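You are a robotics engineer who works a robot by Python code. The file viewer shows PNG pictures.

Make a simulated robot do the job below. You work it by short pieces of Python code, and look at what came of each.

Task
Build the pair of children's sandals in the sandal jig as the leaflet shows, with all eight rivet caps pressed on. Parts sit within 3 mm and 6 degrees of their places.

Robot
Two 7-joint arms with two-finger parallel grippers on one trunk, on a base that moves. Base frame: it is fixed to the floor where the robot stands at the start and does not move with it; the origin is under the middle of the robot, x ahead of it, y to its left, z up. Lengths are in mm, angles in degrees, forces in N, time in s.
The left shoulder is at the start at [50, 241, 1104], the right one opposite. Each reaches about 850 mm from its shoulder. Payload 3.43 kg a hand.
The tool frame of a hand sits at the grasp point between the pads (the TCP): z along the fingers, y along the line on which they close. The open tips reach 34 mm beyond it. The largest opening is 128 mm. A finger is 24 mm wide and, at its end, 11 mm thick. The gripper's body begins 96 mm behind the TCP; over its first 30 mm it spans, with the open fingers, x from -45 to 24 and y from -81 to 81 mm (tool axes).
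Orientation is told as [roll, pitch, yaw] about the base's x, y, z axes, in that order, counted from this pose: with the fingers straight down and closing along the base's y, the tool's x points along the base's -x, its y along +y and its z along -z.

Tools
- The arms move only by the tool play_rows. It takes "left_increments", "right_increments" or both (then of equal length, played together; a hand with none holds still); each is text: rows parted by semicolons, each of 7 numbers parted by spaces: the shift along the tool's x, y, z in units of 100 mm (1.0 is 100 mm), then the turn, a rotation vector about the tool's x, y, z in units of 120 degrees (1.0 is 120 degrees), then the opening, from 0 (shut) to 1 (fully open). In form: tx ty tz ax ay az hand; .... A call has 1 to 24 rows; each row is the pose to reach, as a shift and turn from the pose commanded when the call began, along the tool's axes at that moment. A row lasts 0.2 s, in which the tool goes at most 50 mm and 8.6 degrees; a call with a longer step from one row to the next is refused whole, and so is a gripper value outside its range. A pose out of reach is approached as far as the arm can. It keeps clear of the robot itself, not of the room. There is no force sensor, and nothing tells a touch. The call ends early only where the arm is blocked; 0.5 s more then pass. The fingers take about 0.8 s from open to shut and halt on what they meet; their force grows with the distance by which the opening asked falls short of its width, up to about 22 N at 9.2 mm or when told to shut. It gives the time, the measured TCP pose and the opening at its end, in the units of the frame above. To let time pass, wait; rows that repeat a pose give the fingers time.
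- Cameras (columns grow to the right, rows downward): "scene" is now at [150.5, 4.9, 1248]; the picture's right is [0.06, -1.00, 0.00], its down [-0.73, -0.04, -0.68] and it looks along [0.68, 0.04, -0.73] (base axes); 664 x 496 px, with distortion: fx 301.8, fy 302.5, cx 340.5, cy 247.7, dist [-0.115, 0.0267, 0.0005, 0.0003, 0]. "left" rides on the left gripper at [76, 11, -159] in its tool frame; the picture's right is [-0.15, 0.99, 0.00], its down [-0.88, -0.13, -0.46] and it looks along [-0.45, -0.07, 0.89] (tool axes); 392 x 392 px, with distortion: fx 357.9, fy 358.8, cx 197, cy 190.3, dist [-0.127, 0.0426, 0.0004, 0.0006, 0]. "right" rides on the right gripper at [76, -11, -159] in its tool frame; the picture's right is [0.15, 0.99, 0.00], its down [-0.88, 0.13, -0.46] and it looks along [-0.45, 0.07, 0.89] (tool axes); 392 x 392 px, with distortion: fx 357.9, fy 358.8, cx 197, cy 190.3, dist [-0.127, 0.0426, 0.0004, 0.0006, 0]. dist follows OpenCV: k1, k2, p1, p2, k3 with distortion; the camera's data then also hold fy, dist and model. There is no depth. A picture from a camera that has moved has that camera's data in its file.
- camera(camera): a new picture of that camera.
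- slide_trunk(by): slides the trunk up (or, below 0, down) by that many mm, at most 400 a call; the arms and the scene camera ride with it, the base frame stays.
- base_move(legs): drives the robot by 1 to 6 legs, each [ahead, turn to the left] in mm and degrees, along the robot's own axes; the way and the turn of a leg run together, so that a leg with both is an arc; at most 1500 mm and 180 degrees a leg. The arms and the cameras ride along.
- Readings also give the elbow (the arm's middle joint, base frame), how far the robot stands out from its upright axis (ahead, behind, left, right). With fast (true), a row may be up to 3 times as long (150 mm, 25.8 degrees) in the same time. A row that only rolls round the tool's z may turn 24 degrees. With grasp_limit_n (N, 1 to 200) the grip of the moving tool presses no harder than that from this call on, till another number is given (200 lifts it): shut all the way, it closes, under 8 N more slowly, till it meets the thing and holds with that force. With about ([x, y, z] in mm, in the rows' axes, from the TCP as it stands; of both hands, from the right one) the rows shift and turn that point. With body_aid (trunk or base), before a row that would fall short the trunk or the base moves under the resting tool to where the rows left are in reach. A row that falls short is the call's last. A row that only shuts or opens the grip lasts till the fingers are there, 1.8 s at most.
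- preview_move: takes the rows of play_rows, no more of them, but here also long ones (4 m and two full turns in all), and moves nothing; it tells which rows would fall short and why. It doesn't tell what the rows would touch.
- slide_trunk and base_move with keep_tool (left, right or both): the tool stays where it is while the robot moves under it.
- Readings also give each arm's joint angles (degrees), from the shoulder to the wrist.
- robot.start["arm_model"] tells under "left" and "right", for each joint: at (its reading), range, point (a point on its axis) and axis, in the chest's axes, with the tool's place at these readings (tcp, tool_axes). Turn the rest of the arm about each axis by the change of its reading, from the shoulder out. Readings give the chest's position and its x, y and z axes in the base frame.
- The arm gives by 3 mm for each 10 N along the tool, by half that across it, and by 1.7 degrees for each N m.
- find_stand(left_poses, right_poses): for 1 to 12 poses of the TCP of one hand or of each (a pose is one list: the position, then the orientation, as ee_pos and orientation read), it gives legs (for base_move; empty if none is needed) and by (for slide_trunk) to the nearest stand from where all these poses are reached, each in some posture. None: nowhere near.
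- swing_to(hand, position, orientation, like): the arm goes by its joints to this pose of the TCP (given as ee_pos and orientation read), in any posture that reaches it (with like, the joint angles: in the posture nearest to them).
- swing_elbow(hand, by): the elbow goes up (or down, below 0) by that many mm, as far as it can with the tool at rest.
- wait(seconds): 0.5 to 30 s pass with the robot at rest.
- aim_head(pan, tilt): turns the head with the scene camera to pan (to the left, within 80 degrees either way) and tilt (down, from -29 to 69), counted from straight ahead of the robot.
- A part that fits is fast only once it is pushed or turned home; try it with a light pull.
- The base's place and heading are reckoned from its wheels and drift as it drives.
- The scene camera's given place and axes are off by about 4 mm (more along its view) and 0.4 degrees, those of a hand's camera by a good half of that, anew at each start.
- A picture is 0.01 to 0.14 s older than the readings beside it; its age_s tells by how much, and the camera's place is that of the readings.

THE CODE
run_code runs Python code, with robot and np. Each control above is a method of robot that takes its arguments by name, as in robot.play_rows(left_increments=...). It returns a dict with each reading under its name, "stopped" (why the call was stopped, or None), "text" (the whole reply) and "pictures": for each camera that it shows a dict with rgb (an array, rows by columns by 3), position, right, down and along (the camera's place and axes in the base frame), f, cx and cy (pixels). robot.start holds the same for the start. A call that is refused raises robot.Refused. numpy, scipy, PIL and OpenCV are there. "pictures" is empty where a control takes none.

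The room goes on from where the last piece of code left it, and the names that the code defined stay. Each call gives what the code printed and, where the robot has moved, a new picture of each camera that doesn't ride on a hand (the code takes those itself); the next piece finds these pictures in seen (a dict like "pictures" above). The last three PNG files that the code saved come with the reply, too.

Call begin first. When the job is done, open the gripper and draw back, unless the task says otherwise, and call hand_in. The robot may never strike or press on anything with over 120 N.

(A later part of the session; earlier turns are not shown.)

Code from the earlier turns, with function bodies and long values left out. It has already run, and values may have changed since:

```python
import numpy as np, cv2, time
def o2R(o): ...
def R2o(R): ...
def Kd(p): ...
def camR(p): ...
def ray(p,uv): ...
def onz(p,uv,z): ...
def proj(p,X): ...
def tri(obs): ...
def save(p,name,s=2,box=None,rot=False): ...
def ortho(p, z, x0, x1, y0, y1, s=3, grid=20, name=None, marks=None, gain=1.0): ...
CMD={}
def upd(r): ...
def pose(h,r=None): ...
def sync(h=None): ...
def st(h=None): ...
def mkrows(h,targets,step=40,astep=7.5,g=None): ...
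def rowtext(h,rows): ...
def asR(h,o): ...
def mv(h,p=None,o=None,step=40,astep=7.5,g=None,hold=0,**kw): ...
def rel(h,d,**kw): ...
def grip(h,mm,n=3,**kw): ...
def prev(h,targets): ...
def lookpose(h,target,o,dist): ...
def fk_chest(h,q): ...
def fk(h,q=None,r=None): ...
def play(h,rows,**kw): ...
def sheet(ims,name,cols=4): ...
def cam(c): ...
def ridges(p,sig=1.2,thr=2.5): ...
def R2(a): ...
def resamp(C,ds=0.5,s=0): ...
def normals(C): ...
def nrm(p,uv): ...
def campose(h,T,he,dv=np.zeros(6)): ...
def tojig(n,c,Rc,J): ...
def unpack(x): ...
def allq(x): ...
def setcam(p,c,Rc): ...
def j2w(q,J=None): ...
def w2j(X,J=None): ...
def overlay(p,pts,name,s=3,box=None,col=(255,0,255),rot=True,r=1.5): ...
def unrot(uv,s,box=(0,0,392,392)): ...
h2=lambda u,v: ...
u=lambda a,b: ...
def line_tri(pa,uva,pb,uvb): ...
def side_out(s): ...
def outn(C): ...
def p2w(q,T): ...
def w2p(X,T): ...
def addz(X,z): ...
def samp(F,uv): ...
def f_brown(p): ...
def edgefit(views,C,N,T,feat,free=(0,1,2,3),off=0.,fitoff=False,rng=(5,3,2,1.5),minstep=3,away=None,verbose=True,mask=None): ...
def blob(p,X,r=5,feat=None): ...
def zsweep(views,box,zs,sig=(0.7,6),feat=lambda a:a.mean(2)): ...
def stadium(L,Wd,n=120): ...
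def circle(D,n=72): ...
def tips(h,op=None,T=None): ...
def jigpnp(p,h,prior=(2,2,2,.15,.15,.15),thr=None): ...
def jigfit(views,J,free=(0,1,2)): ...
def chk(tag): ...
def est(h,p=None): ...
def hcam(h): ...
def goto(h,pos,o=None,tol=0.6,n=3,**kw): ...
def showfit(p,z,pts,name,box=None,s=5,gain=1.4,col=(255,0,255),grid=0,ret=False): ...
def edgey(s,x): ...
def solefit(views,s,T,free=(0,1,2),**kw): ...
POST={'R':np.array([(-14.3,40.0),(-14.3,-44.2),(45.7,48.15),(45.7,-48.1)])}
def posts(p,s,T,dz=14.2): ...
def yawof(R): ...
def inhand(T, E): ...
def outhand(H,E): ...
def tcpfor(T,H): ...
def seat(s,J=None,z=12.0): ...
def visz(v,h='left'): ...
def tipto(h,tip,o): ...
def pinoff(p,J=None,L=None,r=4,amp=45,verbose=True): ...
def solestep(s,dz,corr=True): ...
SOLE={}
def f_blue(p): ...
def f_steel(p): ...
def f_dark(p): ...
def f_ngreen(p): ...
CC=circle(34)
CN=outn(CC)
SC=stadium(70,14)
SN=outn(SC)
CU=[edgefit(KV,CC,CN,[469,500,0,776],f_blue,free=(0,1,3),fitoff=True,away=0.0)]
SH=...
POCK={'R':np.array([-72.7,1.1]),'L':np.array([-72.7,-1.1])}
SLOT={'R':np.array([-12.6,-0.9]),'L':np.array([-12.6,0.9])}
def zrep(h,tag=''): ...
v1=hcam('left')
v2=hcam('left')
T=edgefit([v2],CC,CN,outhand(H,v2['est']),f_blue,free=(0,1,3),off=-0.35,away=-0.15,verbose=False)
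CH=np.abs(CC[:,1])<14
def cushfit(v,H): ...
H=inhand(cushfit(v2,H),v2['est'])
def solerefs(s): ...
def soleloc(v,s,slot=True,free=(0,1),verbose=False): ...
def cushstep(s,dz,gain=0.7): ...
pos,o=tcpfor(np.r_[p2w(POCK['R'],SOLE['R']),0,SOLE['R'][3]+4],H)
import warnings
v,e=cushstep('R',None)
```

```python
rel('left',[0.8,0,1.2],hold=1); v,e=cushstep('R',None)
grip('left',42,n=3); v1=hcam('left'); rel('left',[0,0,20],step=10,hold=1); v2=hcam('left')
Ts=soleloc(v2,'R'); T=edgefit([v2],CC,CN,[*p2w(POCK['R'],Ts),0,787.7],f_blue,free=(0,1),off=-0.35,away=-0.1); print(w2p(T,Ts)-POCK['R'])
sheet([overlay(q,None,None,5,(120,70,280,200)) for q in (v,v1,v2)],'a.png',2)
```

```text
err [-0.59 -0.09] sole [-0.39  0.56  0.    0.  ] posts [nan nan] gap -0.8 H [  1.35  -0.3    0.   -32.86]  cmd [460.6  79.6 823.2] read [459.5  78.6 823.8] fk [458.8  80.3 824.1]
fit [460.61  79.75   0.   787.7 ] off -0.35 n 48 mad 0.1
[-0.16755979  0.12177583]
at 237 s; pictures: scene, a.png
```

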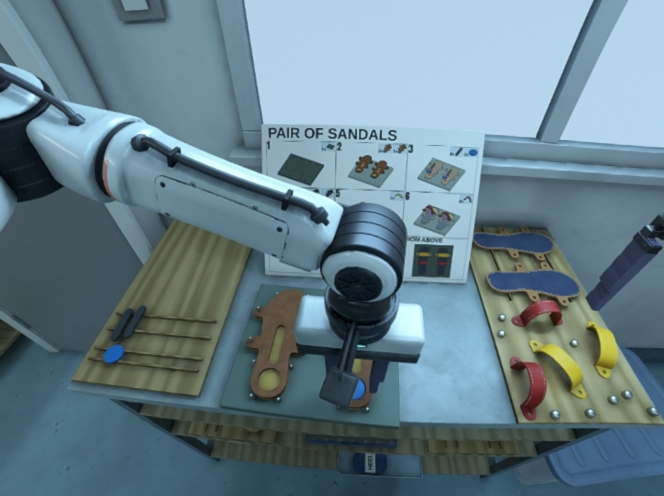

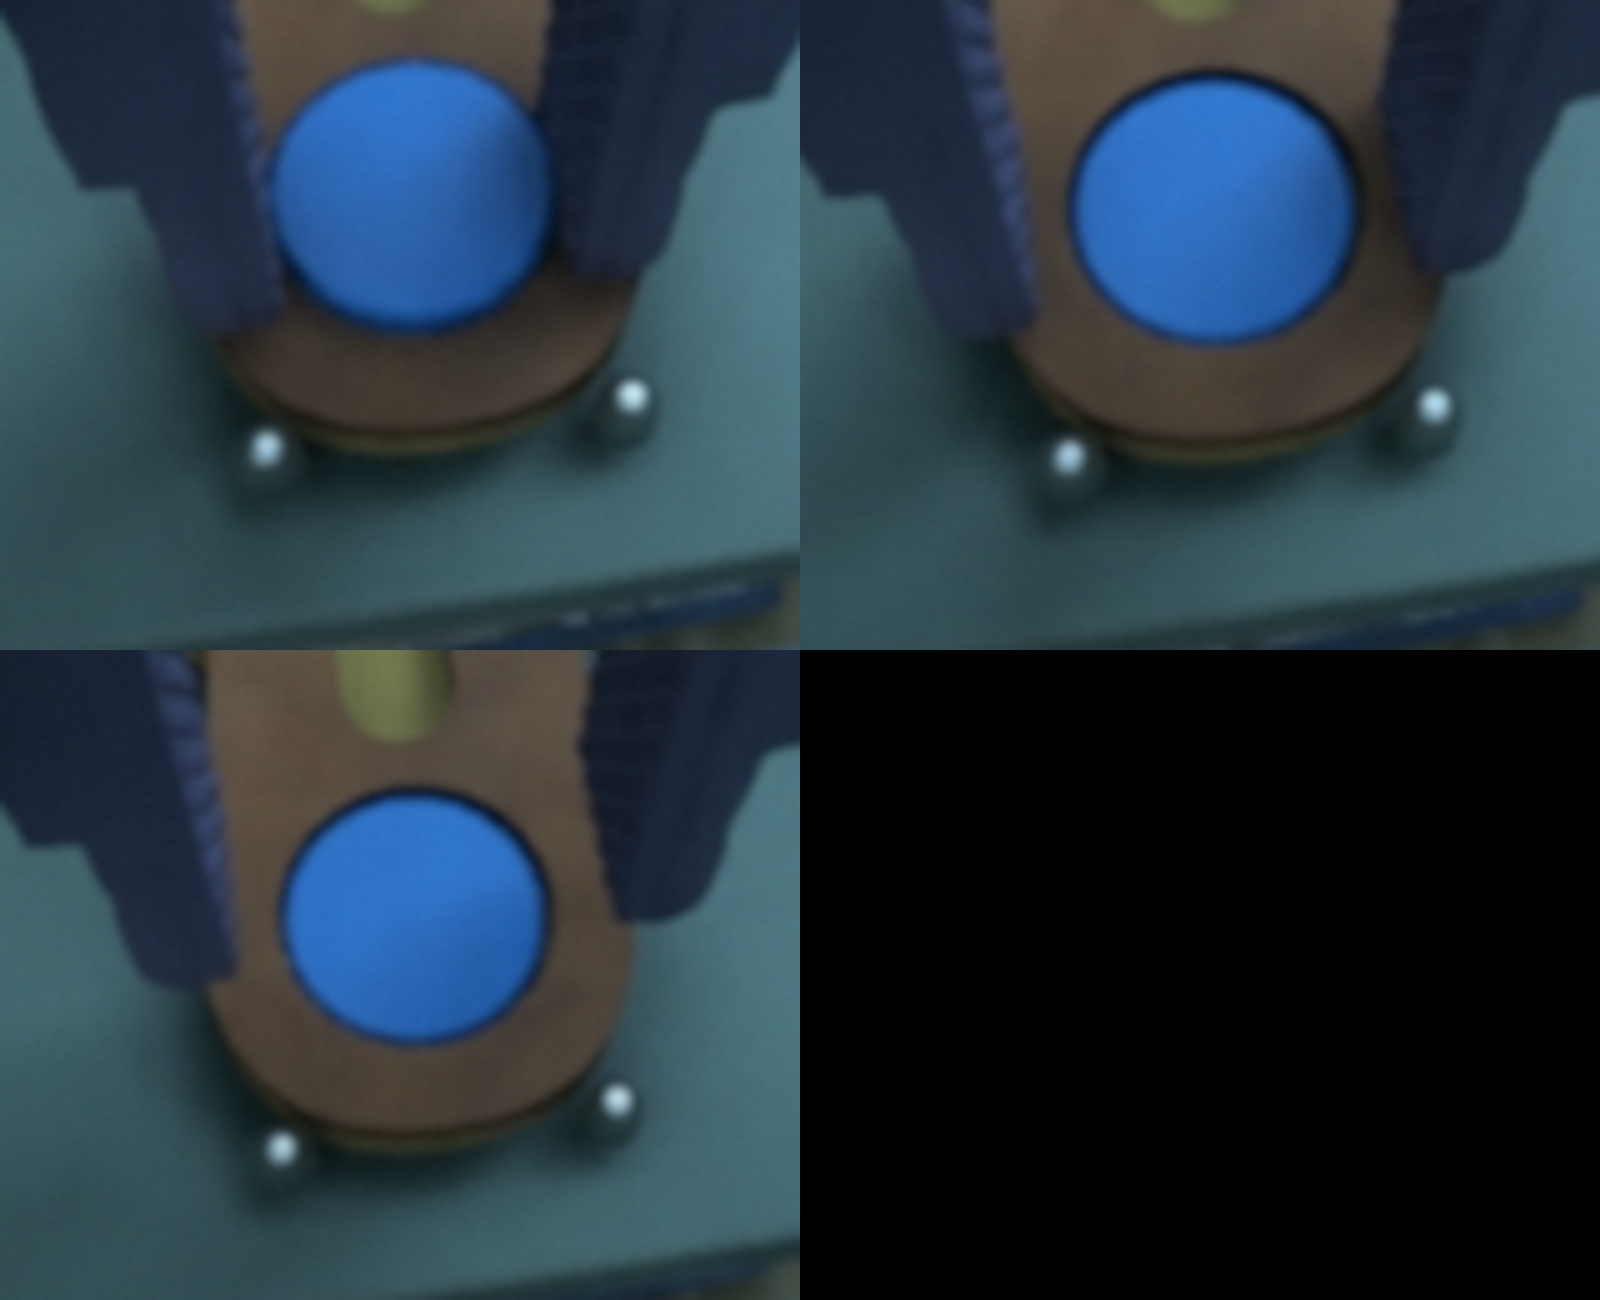

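```python
mv('left',[462,90,865],step=20); mv('left',[468.5,495.4,860],[0,0,0],g=44/128); mv('left',[468.5,495.4,828],step=15,hold=1)
v=hcam('left'); T=edgefit([v],CC,CN,CU[0],f_blue,free=(0,1),off=-0.35,away=-0.1)
rel('left',np.r_[T[:2]-v['est'][0][:2],-11],step=5,hold=1)
def zservo(fit,target,n=4,tol=0.35):
    for i in range(n):
        v=hcam('left'); T=fit(v); Hh=inhand(T,v['est']); zrep('left',Hh.round(2))
        e=Hh[3]-target
        if abs(e)<tol: break
        rel('left',[0,0,np.clip(e*0.9,-4,4)],step=5,hold=1)
    return Hh
H=zservo(lambda v:edgefit([v],CC,CN,T,f_blue,free=(0,1,3),off=-0.35,away=-0.15,verbose=False),-32.8)
print(grip('left',0,n=4)); v1=hcam('left')
rel('left',[0,0,10],step=5); rel('left',[0,0,30],step=15,hold=1); v2=hcam('left')
for q in (v1,v2): print(inhand(cushfit(q,H),q['est']))
H=inhand(cushfit(v2,H),v2['est']); H[2]=0
sheet([overlay(q,None,None,5,(120,80,280,200)) for q in (v1,v2)],'a.png',2)
```

```text
fit [468.11 495.92   0.   780.01] off -0.35 n 48 mad 0.01
[ -0.75  -0.17  -0.04 -37.46] cmd [469.9 496.3 817. ] read [469.4 496.2 817.7] fk [468.5 497.1 817. ]
[ -0.62  -0.43   0.01 -33.22] cmd [469.9 496.3 813. ] read [468.2 496.1 813.1] fk [468.6 496.3 812.8]
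[ -0.41  -0.29   0.01 -33.72] cmd [469.9 496.3 812.6] read [468.2 495.9 813.3] fk [468.7 496.2 812.9]
[ -0.45  -0.29  -0.02 -32.34] cmd [469.9 496.3 811.8] read [469.7 495.3 811.6] fk [468.2 496.7 811.3]
32.4
[ -1.63622591   0.13073149  -0.01703869 -32.34315454]
[ -1.62701206   0.19507119  -0.01703869 -32.34315454]
at 247 s; pictures: scene, a.png
```

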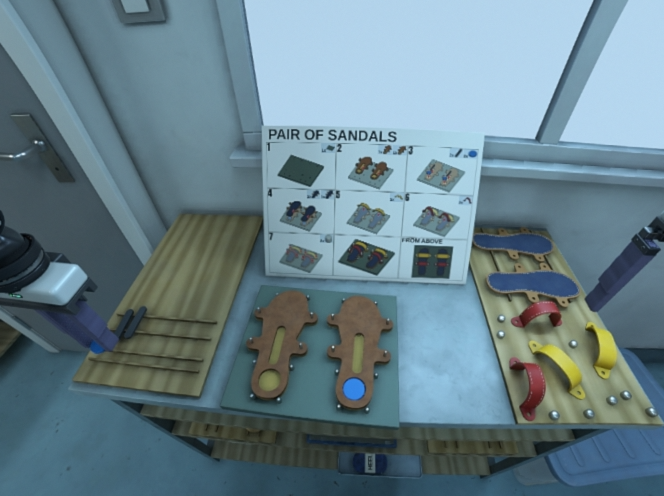

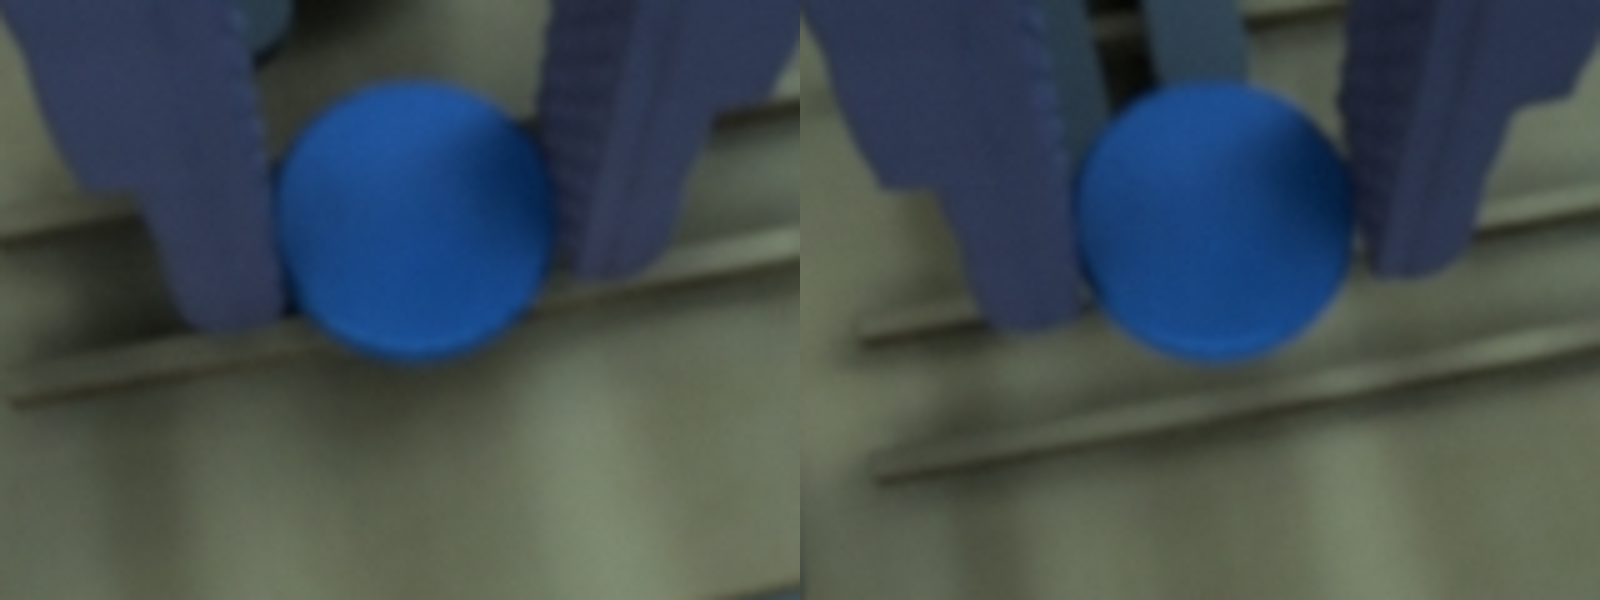

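```python
pos,o=tcpfor(np.r_[p2w(POCK['L'],SOLE['L']),0,SOLE['L'][3]+4],H); print(pos)
mv('left',pos+[0,0,35],o); mv('left',pos+[0,0,10],step=10,hold=1)
cushstep('L',-5); cushstep('L',-3)
for i in range(5):
    v,e=cushstep('L',None); print('   pins',pinoff(v,verbose=False).round(2)); e=e-[0.2,0]
    if np.linalg.norm(e)<0.4: break
    rel('left',np.r_[-e*0.6,0],hold=1)
rel('left',[0,0,-1.7],step=2,hold=1); cushstep('L',None); rel('left',[0,0,-1.5],step=2,hold=1); v,e=cushstep('L',None)
overlay(v,None,'a.png',6,(110,80,290,220));
```

```text
[462.84169677 209.87308292 824.05228117]
err [-1.05 -1.3 ] sole [0.33 0.64 0.   0.  ] posts [nan nan] gap 10.3 H [ -1.42   0.16   0.   -32.34]  cmd [462.8 209.9 834.1] read [463.  209.1 835.1] fk [461.3 209.7 834.4]
err [0.28 0.84] sole [-0.17  0.6   0.    0.  ] posts [nan nan] gap 5.3 H [ -1.41   0.09   0.   -32.34]  cmd [463.6 210.8 829.1] read [462.6 212.2 829.6] fk [462.8 211.4 830.2]
err [0.43 0.29] sole [ 0.51 -0.22  0.    0.  ] posts [nan nan] gap 2.0 H [ -1.42   0.06   0.   -32.34]  cmd [463.4 210.2 826.1] read [465.  209.5 826.2] fk [463.  210.3 826.3]
   pins [ 0.23 -0.29]
err [0.04 0.29] sole [0.3  0.25 0.   0.  ] posts [nan nan] gap 0.4 H [ -1.45   0.08   0.   -32.34]  cmd [463.4 210.2 824.4] read [463.5 210.1 824.6] fk [462.6 210.8 824.4]
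err [0.26 0.21] sole [-0.1   0.07  0.    0.  ] posts [nan nan] gap -0.7 H [ -1.43   0.09   0.   -32.34]  cmd [463.4 210.2 822.9] read [462.6 209.8 824. ] fk [463.1 210.9 823.9]
at 253 s; pictures: scene, a.png
```

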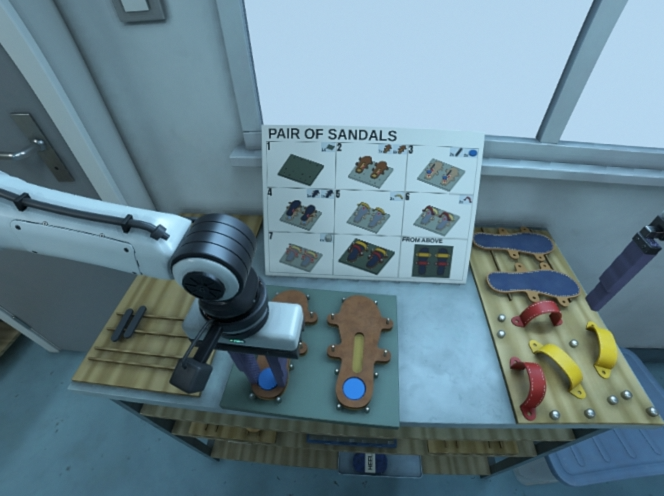

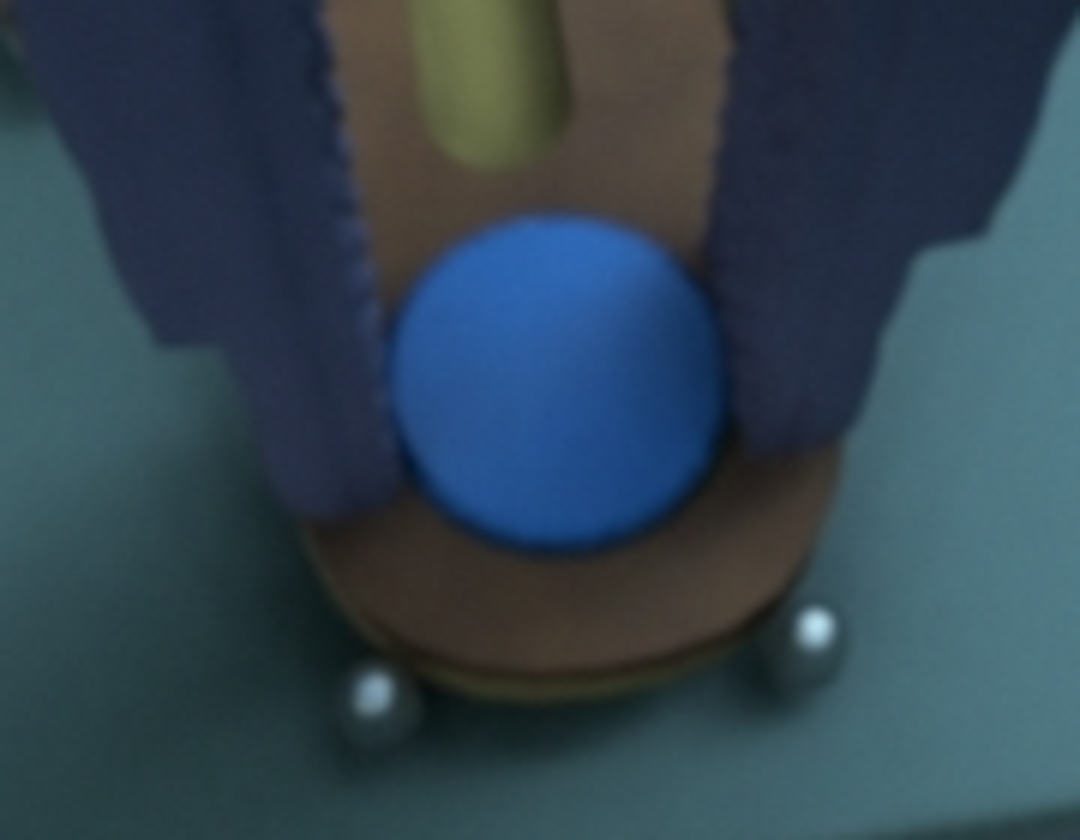

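```python
rel('left',[0,0,0.7],hold=1); grip('left',42,n=3); rel('left',[0,0,20],step=10,hold=1); v2=hcam('left')
Ts=soleloc(v2,'L'); T=edgefit([v2],CC,CN,[*p2w(POCK['L'],Ts),0,787.7],f_blue,free=(0,1),off=-0.35,away=-0.1); print(w2p(T,Ts)-POCK['L'])
overlay(v2,None,'b.png',5,(120,70,280,200))
mv('left',[470,230,870],step=20); g=p2w([0,-2],SH[0]); mv('left',[*g,865],[0,0,SH[0][2]-90],g=82/128); mv('left',[*g,830],step=15,hold=1)
def shfit(v,T,free=(0,1,2),**kw): return edgefit([v],SC,SN,T,f_steel,free=free,off=0,away=-0.08,minstep=2,**kw)
v=hcam('left'); T=shfit(v,SH[0]); shfit(v,SH[0],(0,1,2,3)); overlay(v,addz(p2w(SC[::2],T),T[3]),'a.png',3,(0,0,392,280));
```

```text
fit [461.69 210.71   0.   787.7 ] off -0.35 n 48 mad 0.09
[0.25963908 0.17383077]
fit [536.33 493.34   2.61 779.76] off 0 n 80 mad 0.19
fit [536.13 492.35   2.51 777.35] off 0 n 80 mad 0.09
at 260 s; pictures: scene, b.png, a.png
```

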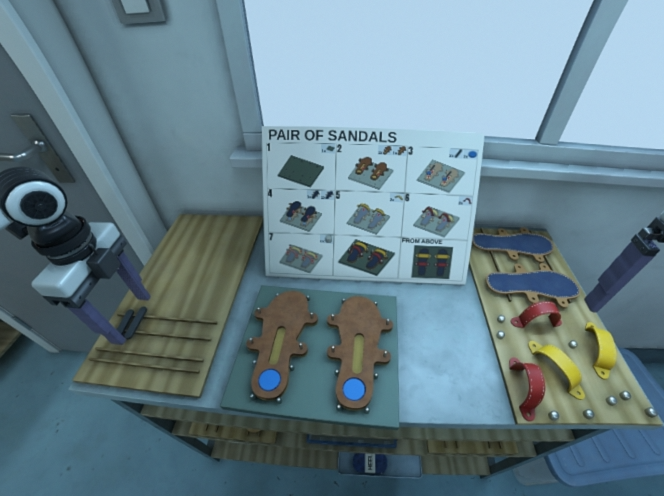

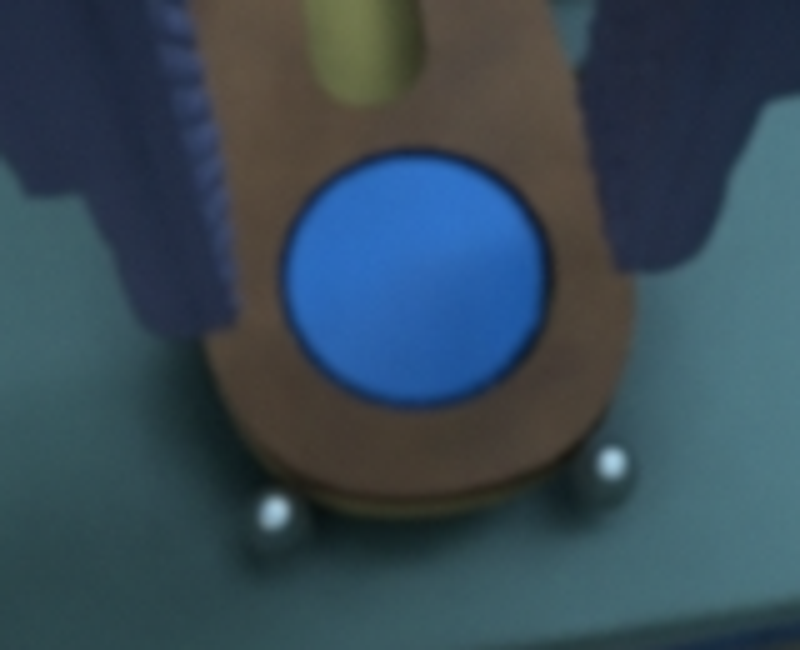

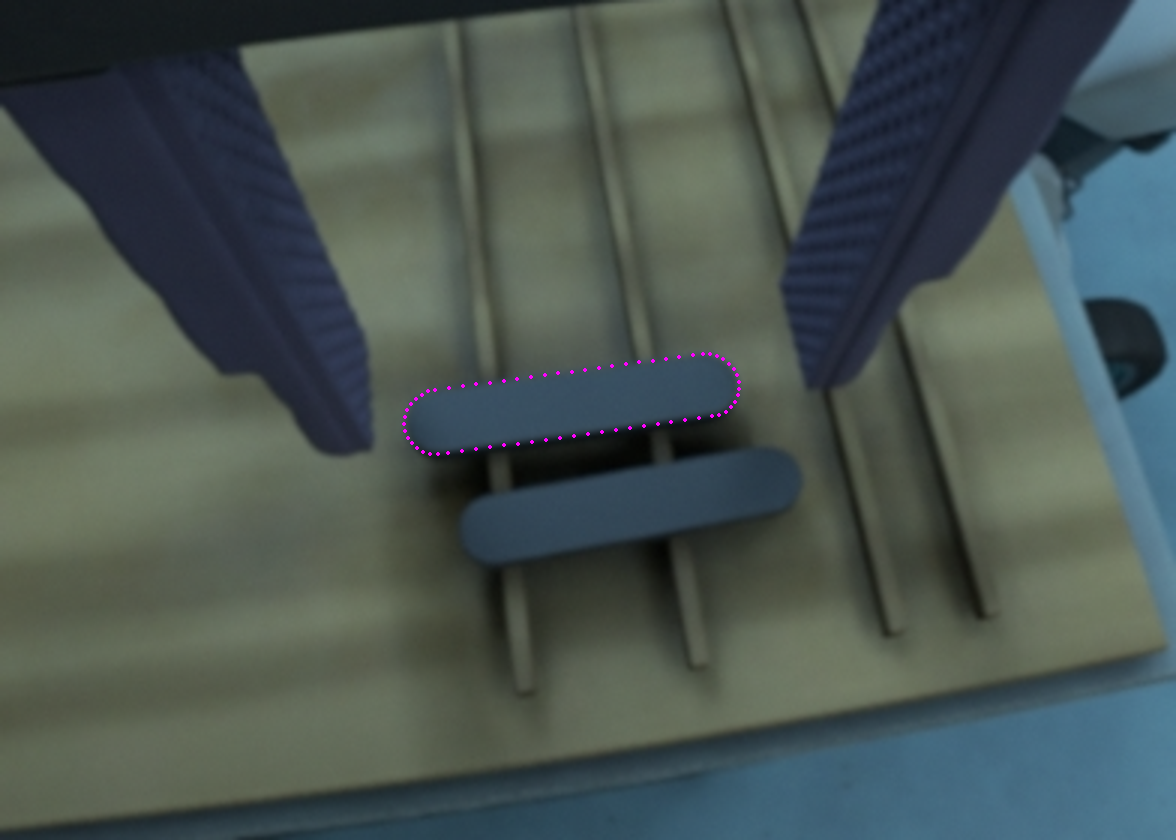

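```python
g=p2w([0,-2.5],T); rel('left',np.r_[g-v['est'][0][:2],-13],step=5,g=78/128,hold=1)
def ztrim(h,z,n=4,tol=0.4):
    for i in range(n):
        zz=0.5*pose(h)[0][2]+0.25*fk(h)[0][2]+0.25*CMD[h][0][2]
        if abs(zz-z)<tol: break
        rel(h,[0,0,z-zz],step=4,hold=1)
    zrep(h,'ztrim')
ztrim('left',812.0); v0=hcam('left'); T=shfit(v0,T); shfit(v0,T,(0,1,2,3)); H=inhand(T,v0['est']); print(H)
print(grip('left',0,n=4)); v1=hcam('left')
rel('left',[0,0,10],step=5); rel('left',[0,0,30],step=15,hold=1); v2=hcam('left')
for q in (v1,v2): print(inhand(shfit(q,outhand(H,q['est']),verbose=False),q['est']))
sheet([overlay(q,None,None,4,(90,80,310,200)) for q in (v0,v1,v2)],'a.png',2)
```

```text
ztrim cmd [537.9 491.5 812. ] read [538.8 490.9 812.3] fk [538.3 491.4 811.9]
fit [536.15 493.44   2.58 779.76] off 0 n 79 mad 0.11
fit [535.83 492.28   2.5  777.21] off 0 n 79 mad 0.09
[ -2.44724932  -2.13566657  90.16860536 -32.63456014]
68.5
[ -2.27059648  -0.76187518  89.79755343 -32.63456014]
[ -2.38822321  -0.79596536  89.91098387 -32.63456014]
at 265 s; pictures: scene, a.png
```

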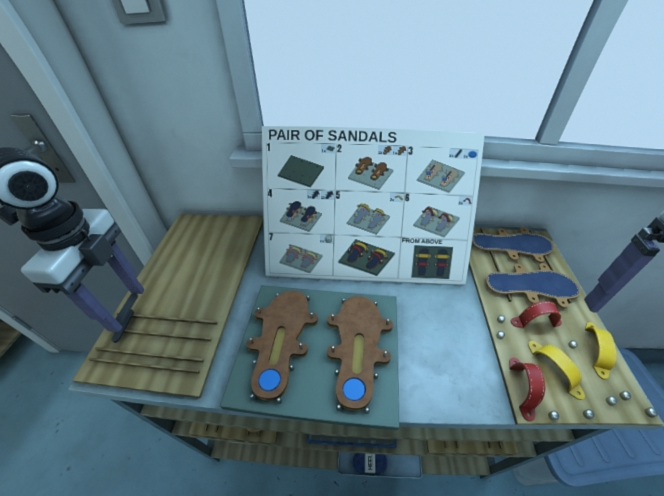

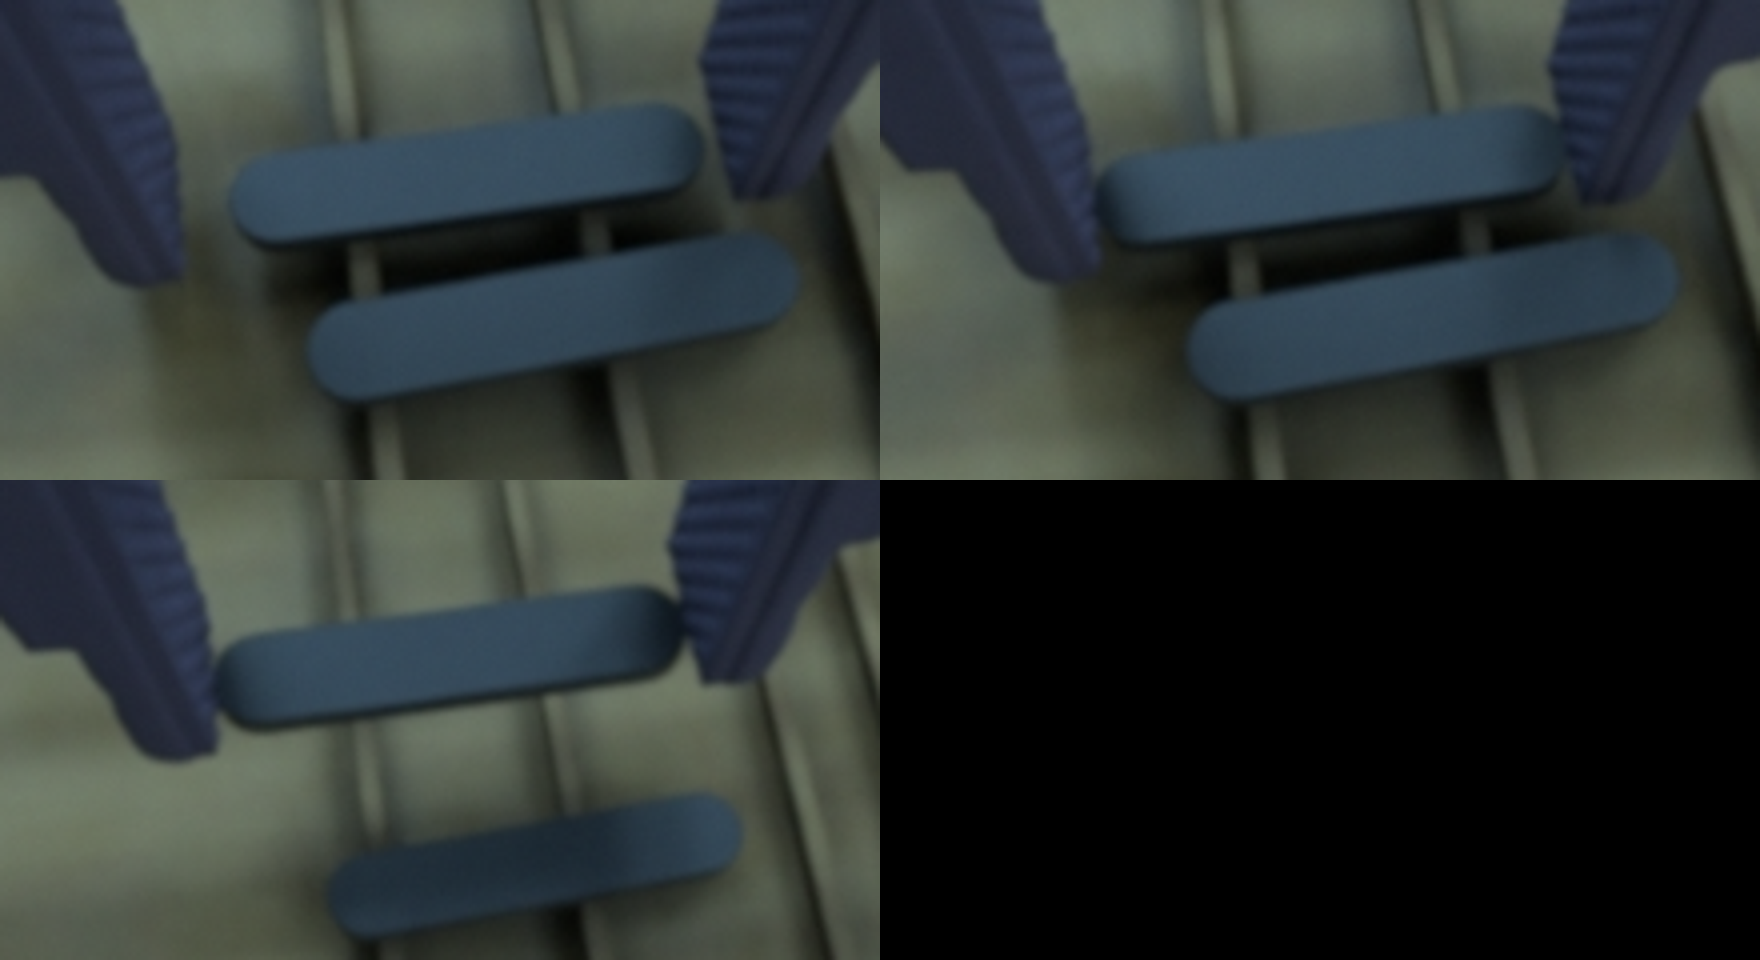

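```python
SC=stadium(69.2,13.5); SN=outn(SC)
H=inhand(shfit(v2,outhand(H,v2['est'])),v2['est']); print(H)
def shstep(s,dz,gain=0.7,bias=(0,0)):
    v=hcam('left'); Ts=soleloc(v,s,slot=False,free=(0,1,2)); T=outhand(H,v['est']); T2=shfit(v,T,verbose=False,rng=(2,1.2)); e=np.r_[T[:2]-p2w(SLOT[s],Ts)-bias,T[2]-Ts[2]]
    pe=np.nanmedian(posts(v,s,Ts)-p2w(POST[s],Ts),0)
    print('err',e.round(2),'sole',(Ts-SOLE[s]).round(2),'posts',pe.round(2),'gap',(T[3]-4-Ts[3]).round(1),'dH',(inhand(T2,v['est'])-H).round(2),end=' '); zrep('left')
    if dz is not None:
        o=R2o(CMD['left'][1]); o[2]-=e[2]*gain
        mv('left',CMD['left'][0]+np.r_[-e[:2]*gain,dz],o,step=5,hold=1)
    return v,e
pos,o=tcpfor(np.r_[p2w(SLOT['L'],SOLE['L']),SOLE['L'][2],SOLE['L'][3]+4],H); print(pos,o)
rel('left',[0,0,15]); mv('left',pos+[0,0,42],o,step=30); mv('left',pos+[0,0,10],step=10,hold=1)
shstep('L',-5); v,e=shstep('L',None); Ts=soleloc(v,'L',slot=False,free=(0,1,2)); overlay(v,addz(p2w(np.r_[stadium(71.4,15.4)+SLOT['L'],solerefs('L')[0]][::2],Ts),787.7),'a.png',3,(0,0,392,280));
```

```text
fit [538.97 493.33   2.63 820.35] off 0 n 62 mad 0.08
[ -2.13638555   0.93832061  90.22265611 -32.63456014]
[520.36810014 209.95010608 824.34368676] [0, 0, np.float64(-90.20844194095757)]
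err [-0.09 -0.53 -0.15] sole [ 0.14 -0.08  0.1   0.  ] posts [-0.21 -0.3 ] gap 9.6 dH [ 0.32 -0.32 -0.03  0.  ]  cmd [520.4 210.  834.3] read [520.3 208.4 833.5] fk [520.  209.8 834.6]
err [ 0.04  0.75 -0.12] sole [-0.09 -0.04  0.1   0.  ] posts [-0.24 -0.17] gap 5.2 dH [ 0.33 -0.24 -0.02  0.  ]  cmd [520.4 210.3 829.3] read [520.  210.7 829.6] fk [520.3 210.8 830. ]
at 270 s; pictures: scene, a.png
```

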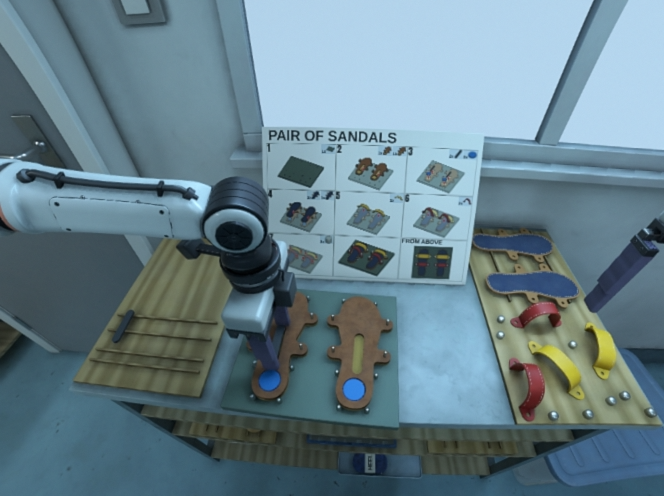

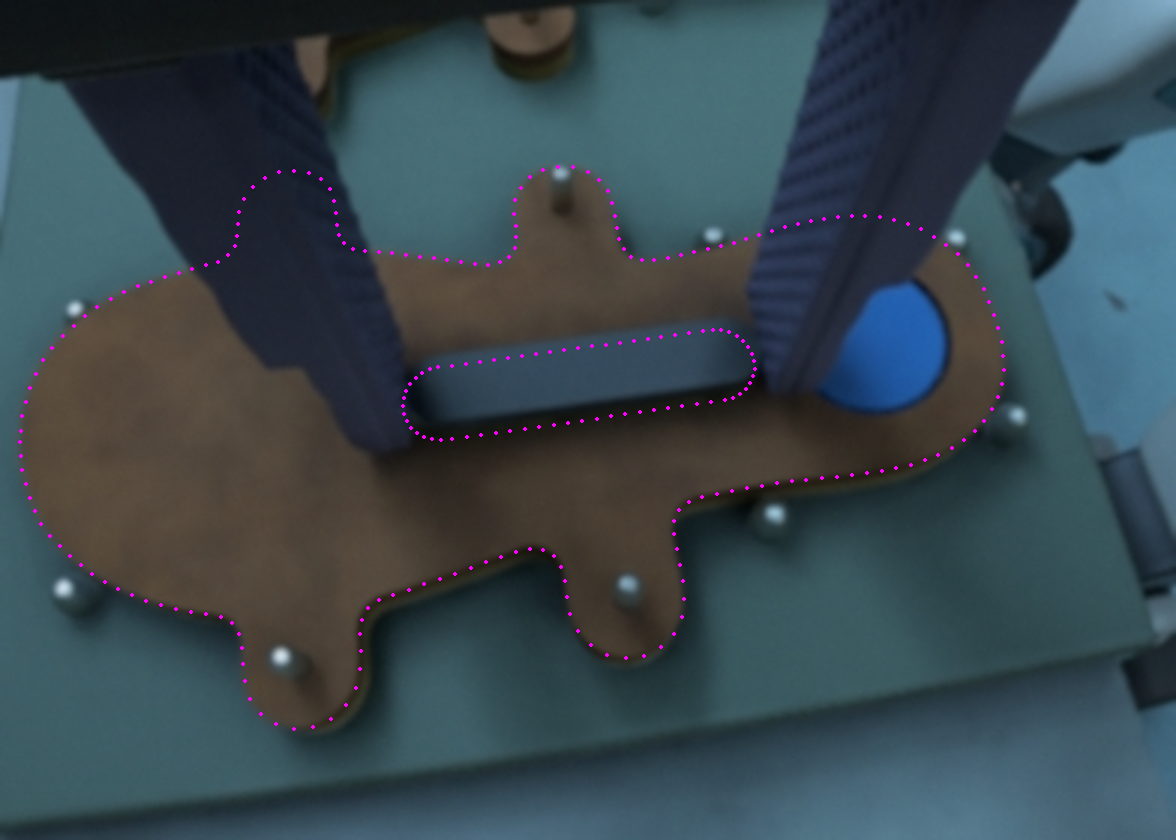

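```python
H[1]=-0.1; H[0]=-2.0
def shplace(s):
    shstep(s,-3)
    for i in range(6):
        v,e=shstep(s,None)
        if np.linalg.norm(e[:2])<0.4 and abs(e[2])<0.3: break
        o=R2o(CMD['left'][1]); o[2]-=e[2]*0.6
        mv('left',CMD['left'][0]+np.r_[-e[:2]*0.6,0],o,hold=1)
    rel('left',[0,0,-1.7],step=2,hold=1); shstep(s,None); rel('left',[0,0,-1.7],step=2,hold=1); v,e=shstep(s,None); return v
v=shplace('L'); overlay(v,None,'a.png',5,(90,70,310,210));
```

```text
err [-1.01  0.61 -0.12] sole [-0.08 -0.04  0.11  0.  ] posts [-0.25 -0.17] gap 5.2 dH [ 0.2   0.17 -0.26  0.  ]  cmd [520.4 210.3 829.3] read [520.  210.7 829.6] fk [520.3 210.8 830. ]
err [ 0.17 -0.08 -0.1 ] sole [ 0.5  -0.35  0.11  0.  ] posts [-0.28 -0.09] gap 2.0 dH [ 0.18 -0.12 -0.33  0.  ]  cmd [521.1 209.9 826.3] read [522.1 208.9 826.5] fk [522.  210.4 826.5]
err [-0.56  0.38 -0.17] sole [ 0.32 -0.4   0.16  0.  ] posts [-0.19 -0.26] gap -0.1 dH [ 0.17  0.2  -0.18  0.  ]  cmd [521.1 209.9 824.6] read [520.6 209.6 823.7] fk [521.  210.5 824.9]
err [-0.44 -0.49 -0.15] sole [0.01 0.68 0.2  0.  ] posts [-0.26 -0.46] gap -1.1 dH [ 0.1   0.66 -0.11  0.  ]  cmd [521.1 209.9 822.9] read [521.5 210.3 823.2] fk [520.4 210.4 823.8]
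at 272 s; pictures: scene, a.png
```

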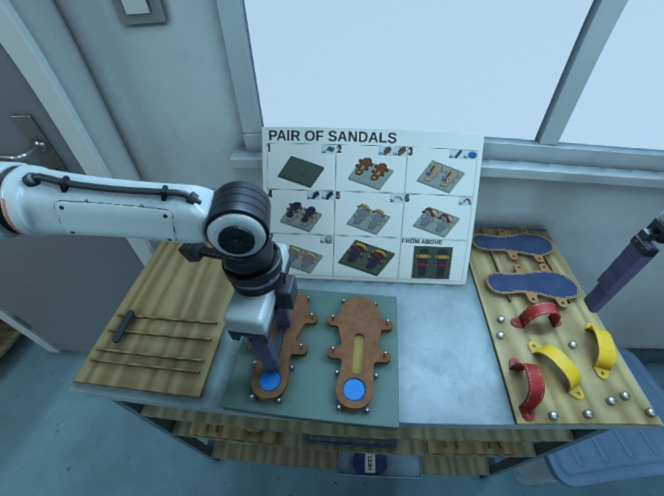

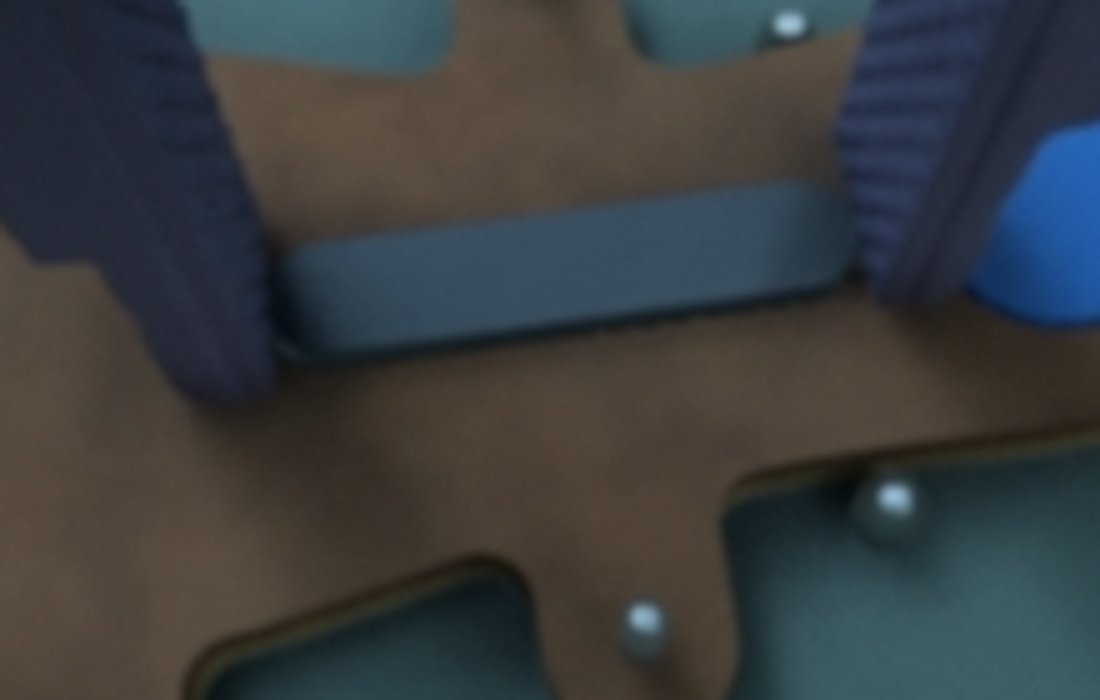

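```python
rel('left',[0.3,0.2,0.6],hold=1); grip('left',78,n=3); v1=hcam('left'); rel('left',[0,0,22],step=10,hold=1); v2=hcam('left')
Ts=soleloc(v2,'L',slot=False,free=(0,1,2)); T=shfit(v2,np.r_[p2w(SLOT['L'],Ts),Ts[2:]]); print(w2p(T,Ts)-SLOT['L'],T[2]-Ts[2])
sheet([overlay(q,None,None,5,(90,70,310,210)) for q in (v1,v2)],'a.png',1)
```

```text
fit [521.53 211.92  -0.33 787.71] off 0 n 80 mad 0.1
[ 0.08680972 -0.54077379] -0.39612223351963277
at 275 s; pictures: scene, a.png
```

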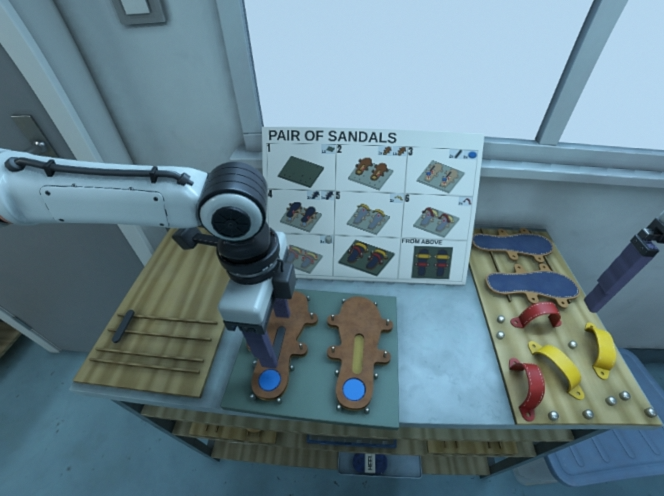

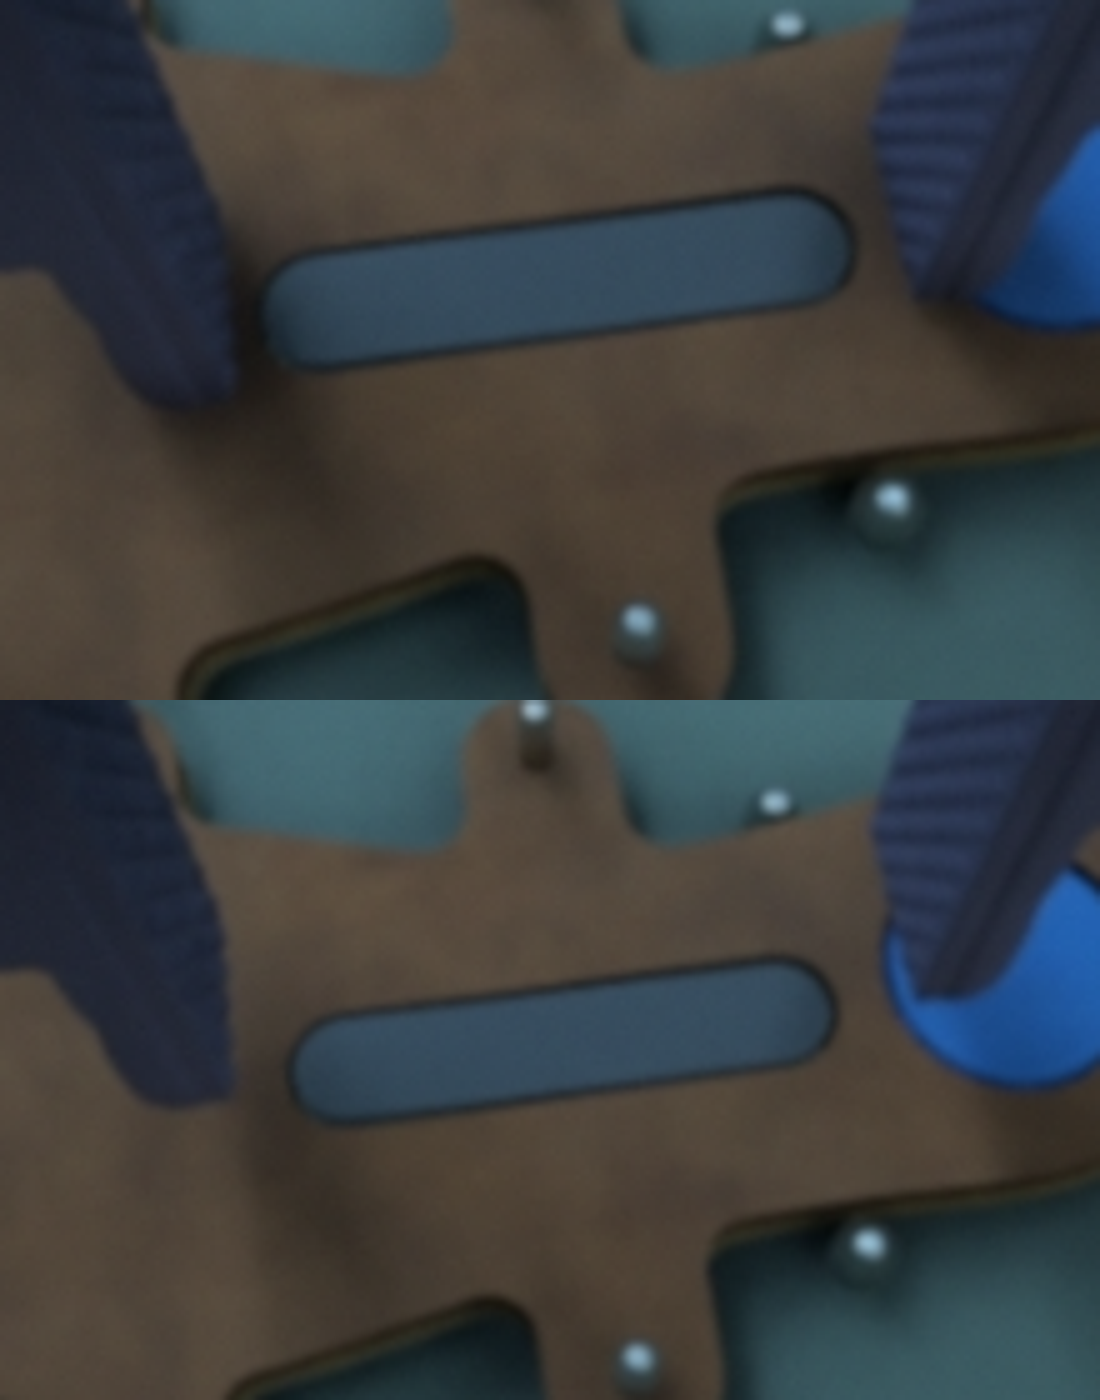

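```python
rel('left',[0,0,22]); g=SH[1][:2]; mv('left',[*g,865],[0,0,SH[1][2]-90],g=80/128); mv('left',[*g,830],step=15,hold=1)
v=hcam('left'); T=shfit(v,SH[1]); rel('left',np.r_[T[:2]-v['est'][0][:2],-13],step=5,g=78/128,hold=1)
ztrim('left',812.1); v0=hcam('left'); T=shfit(v0,T); H=inhand(T,v0['est']); print(H)
print(grip('left',0,n=4)); v1=hcam('left')
rel('left',[0,0,10],step=5); rel('left',[0,0,30],step=15,hold=1); v2=hcam('left')
H[1]=-0.1
for q in (v1,v2): print(inhand(shfit(q,outhand(H,q['est']),verbose=False,rng=(2,1.2)),q['est']))
H=inhand(shfit(v2,outhand(H,v2['est']),verbose=False,rng=(2,1.2)),v2['est']); H[1]=-0.1
pos,o=tcpfor(np.r_[p2w(SLOT['R'],SOLE['R']),SOLE['R'][2],SOLE['R'][3]+4],H); print(pos,o)
rel('left',[0,0,15]); mv('left',pos+[0,0,42],o,step=30); mv('left',pos+[0,0,10],step=10,hold=1)
shstep('R',-5); v,e=shstep('R',None); overlay(v,None,'a.png',3,(0,0,392,280));
```

```text
fit [526.29 515.59   4.61 779.83] off 0 n 80 mad 0.1
ztrim cmd [527.4 515.1 812.5] read [527.  515.4 812.3] fk [526.7 515.3 812.6]
fit [526.44 515.91   4.59 779.83] off 0 n 79 mad 0.09
[ -0.65823034  -0.44323966  90.03721591 -32.46145156]
68.7
[ -0.75879117   0.86612459  90.20022429 -32.46145156]
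[ -0.96219858   0.92517875  90.16615416 -32.46145156]
[521.88965902  75.76201189 824.13126202] [0, 0, np.float64(-90.29463243868447)]
err [ 0.78 -1.01 -0.23] sole [ 0.25 -0.57  0.08  0.  ] posts [-0.18 -0.02] gap 9.9 dH [ 0.17  0.37 -0.14  0.  ]  cmd [521.9  75.8 834.1] read [522.   74.4 833.8] fk [523.7  73.6 834.3]
err [-0.85 -1.14 -0.25] sole [ 0.17 -0.34  0.16  0.  ] posts [-0.16 -0.05] gap 4.7 dH [ 0.16  0.43 -0.12  0.  ]  cmd [521.3  76.5 829.1] read [519.7  75.2 828.7] fk [521.8  73.2 829.2]
at 291 s; pictures: scene, a.png
```

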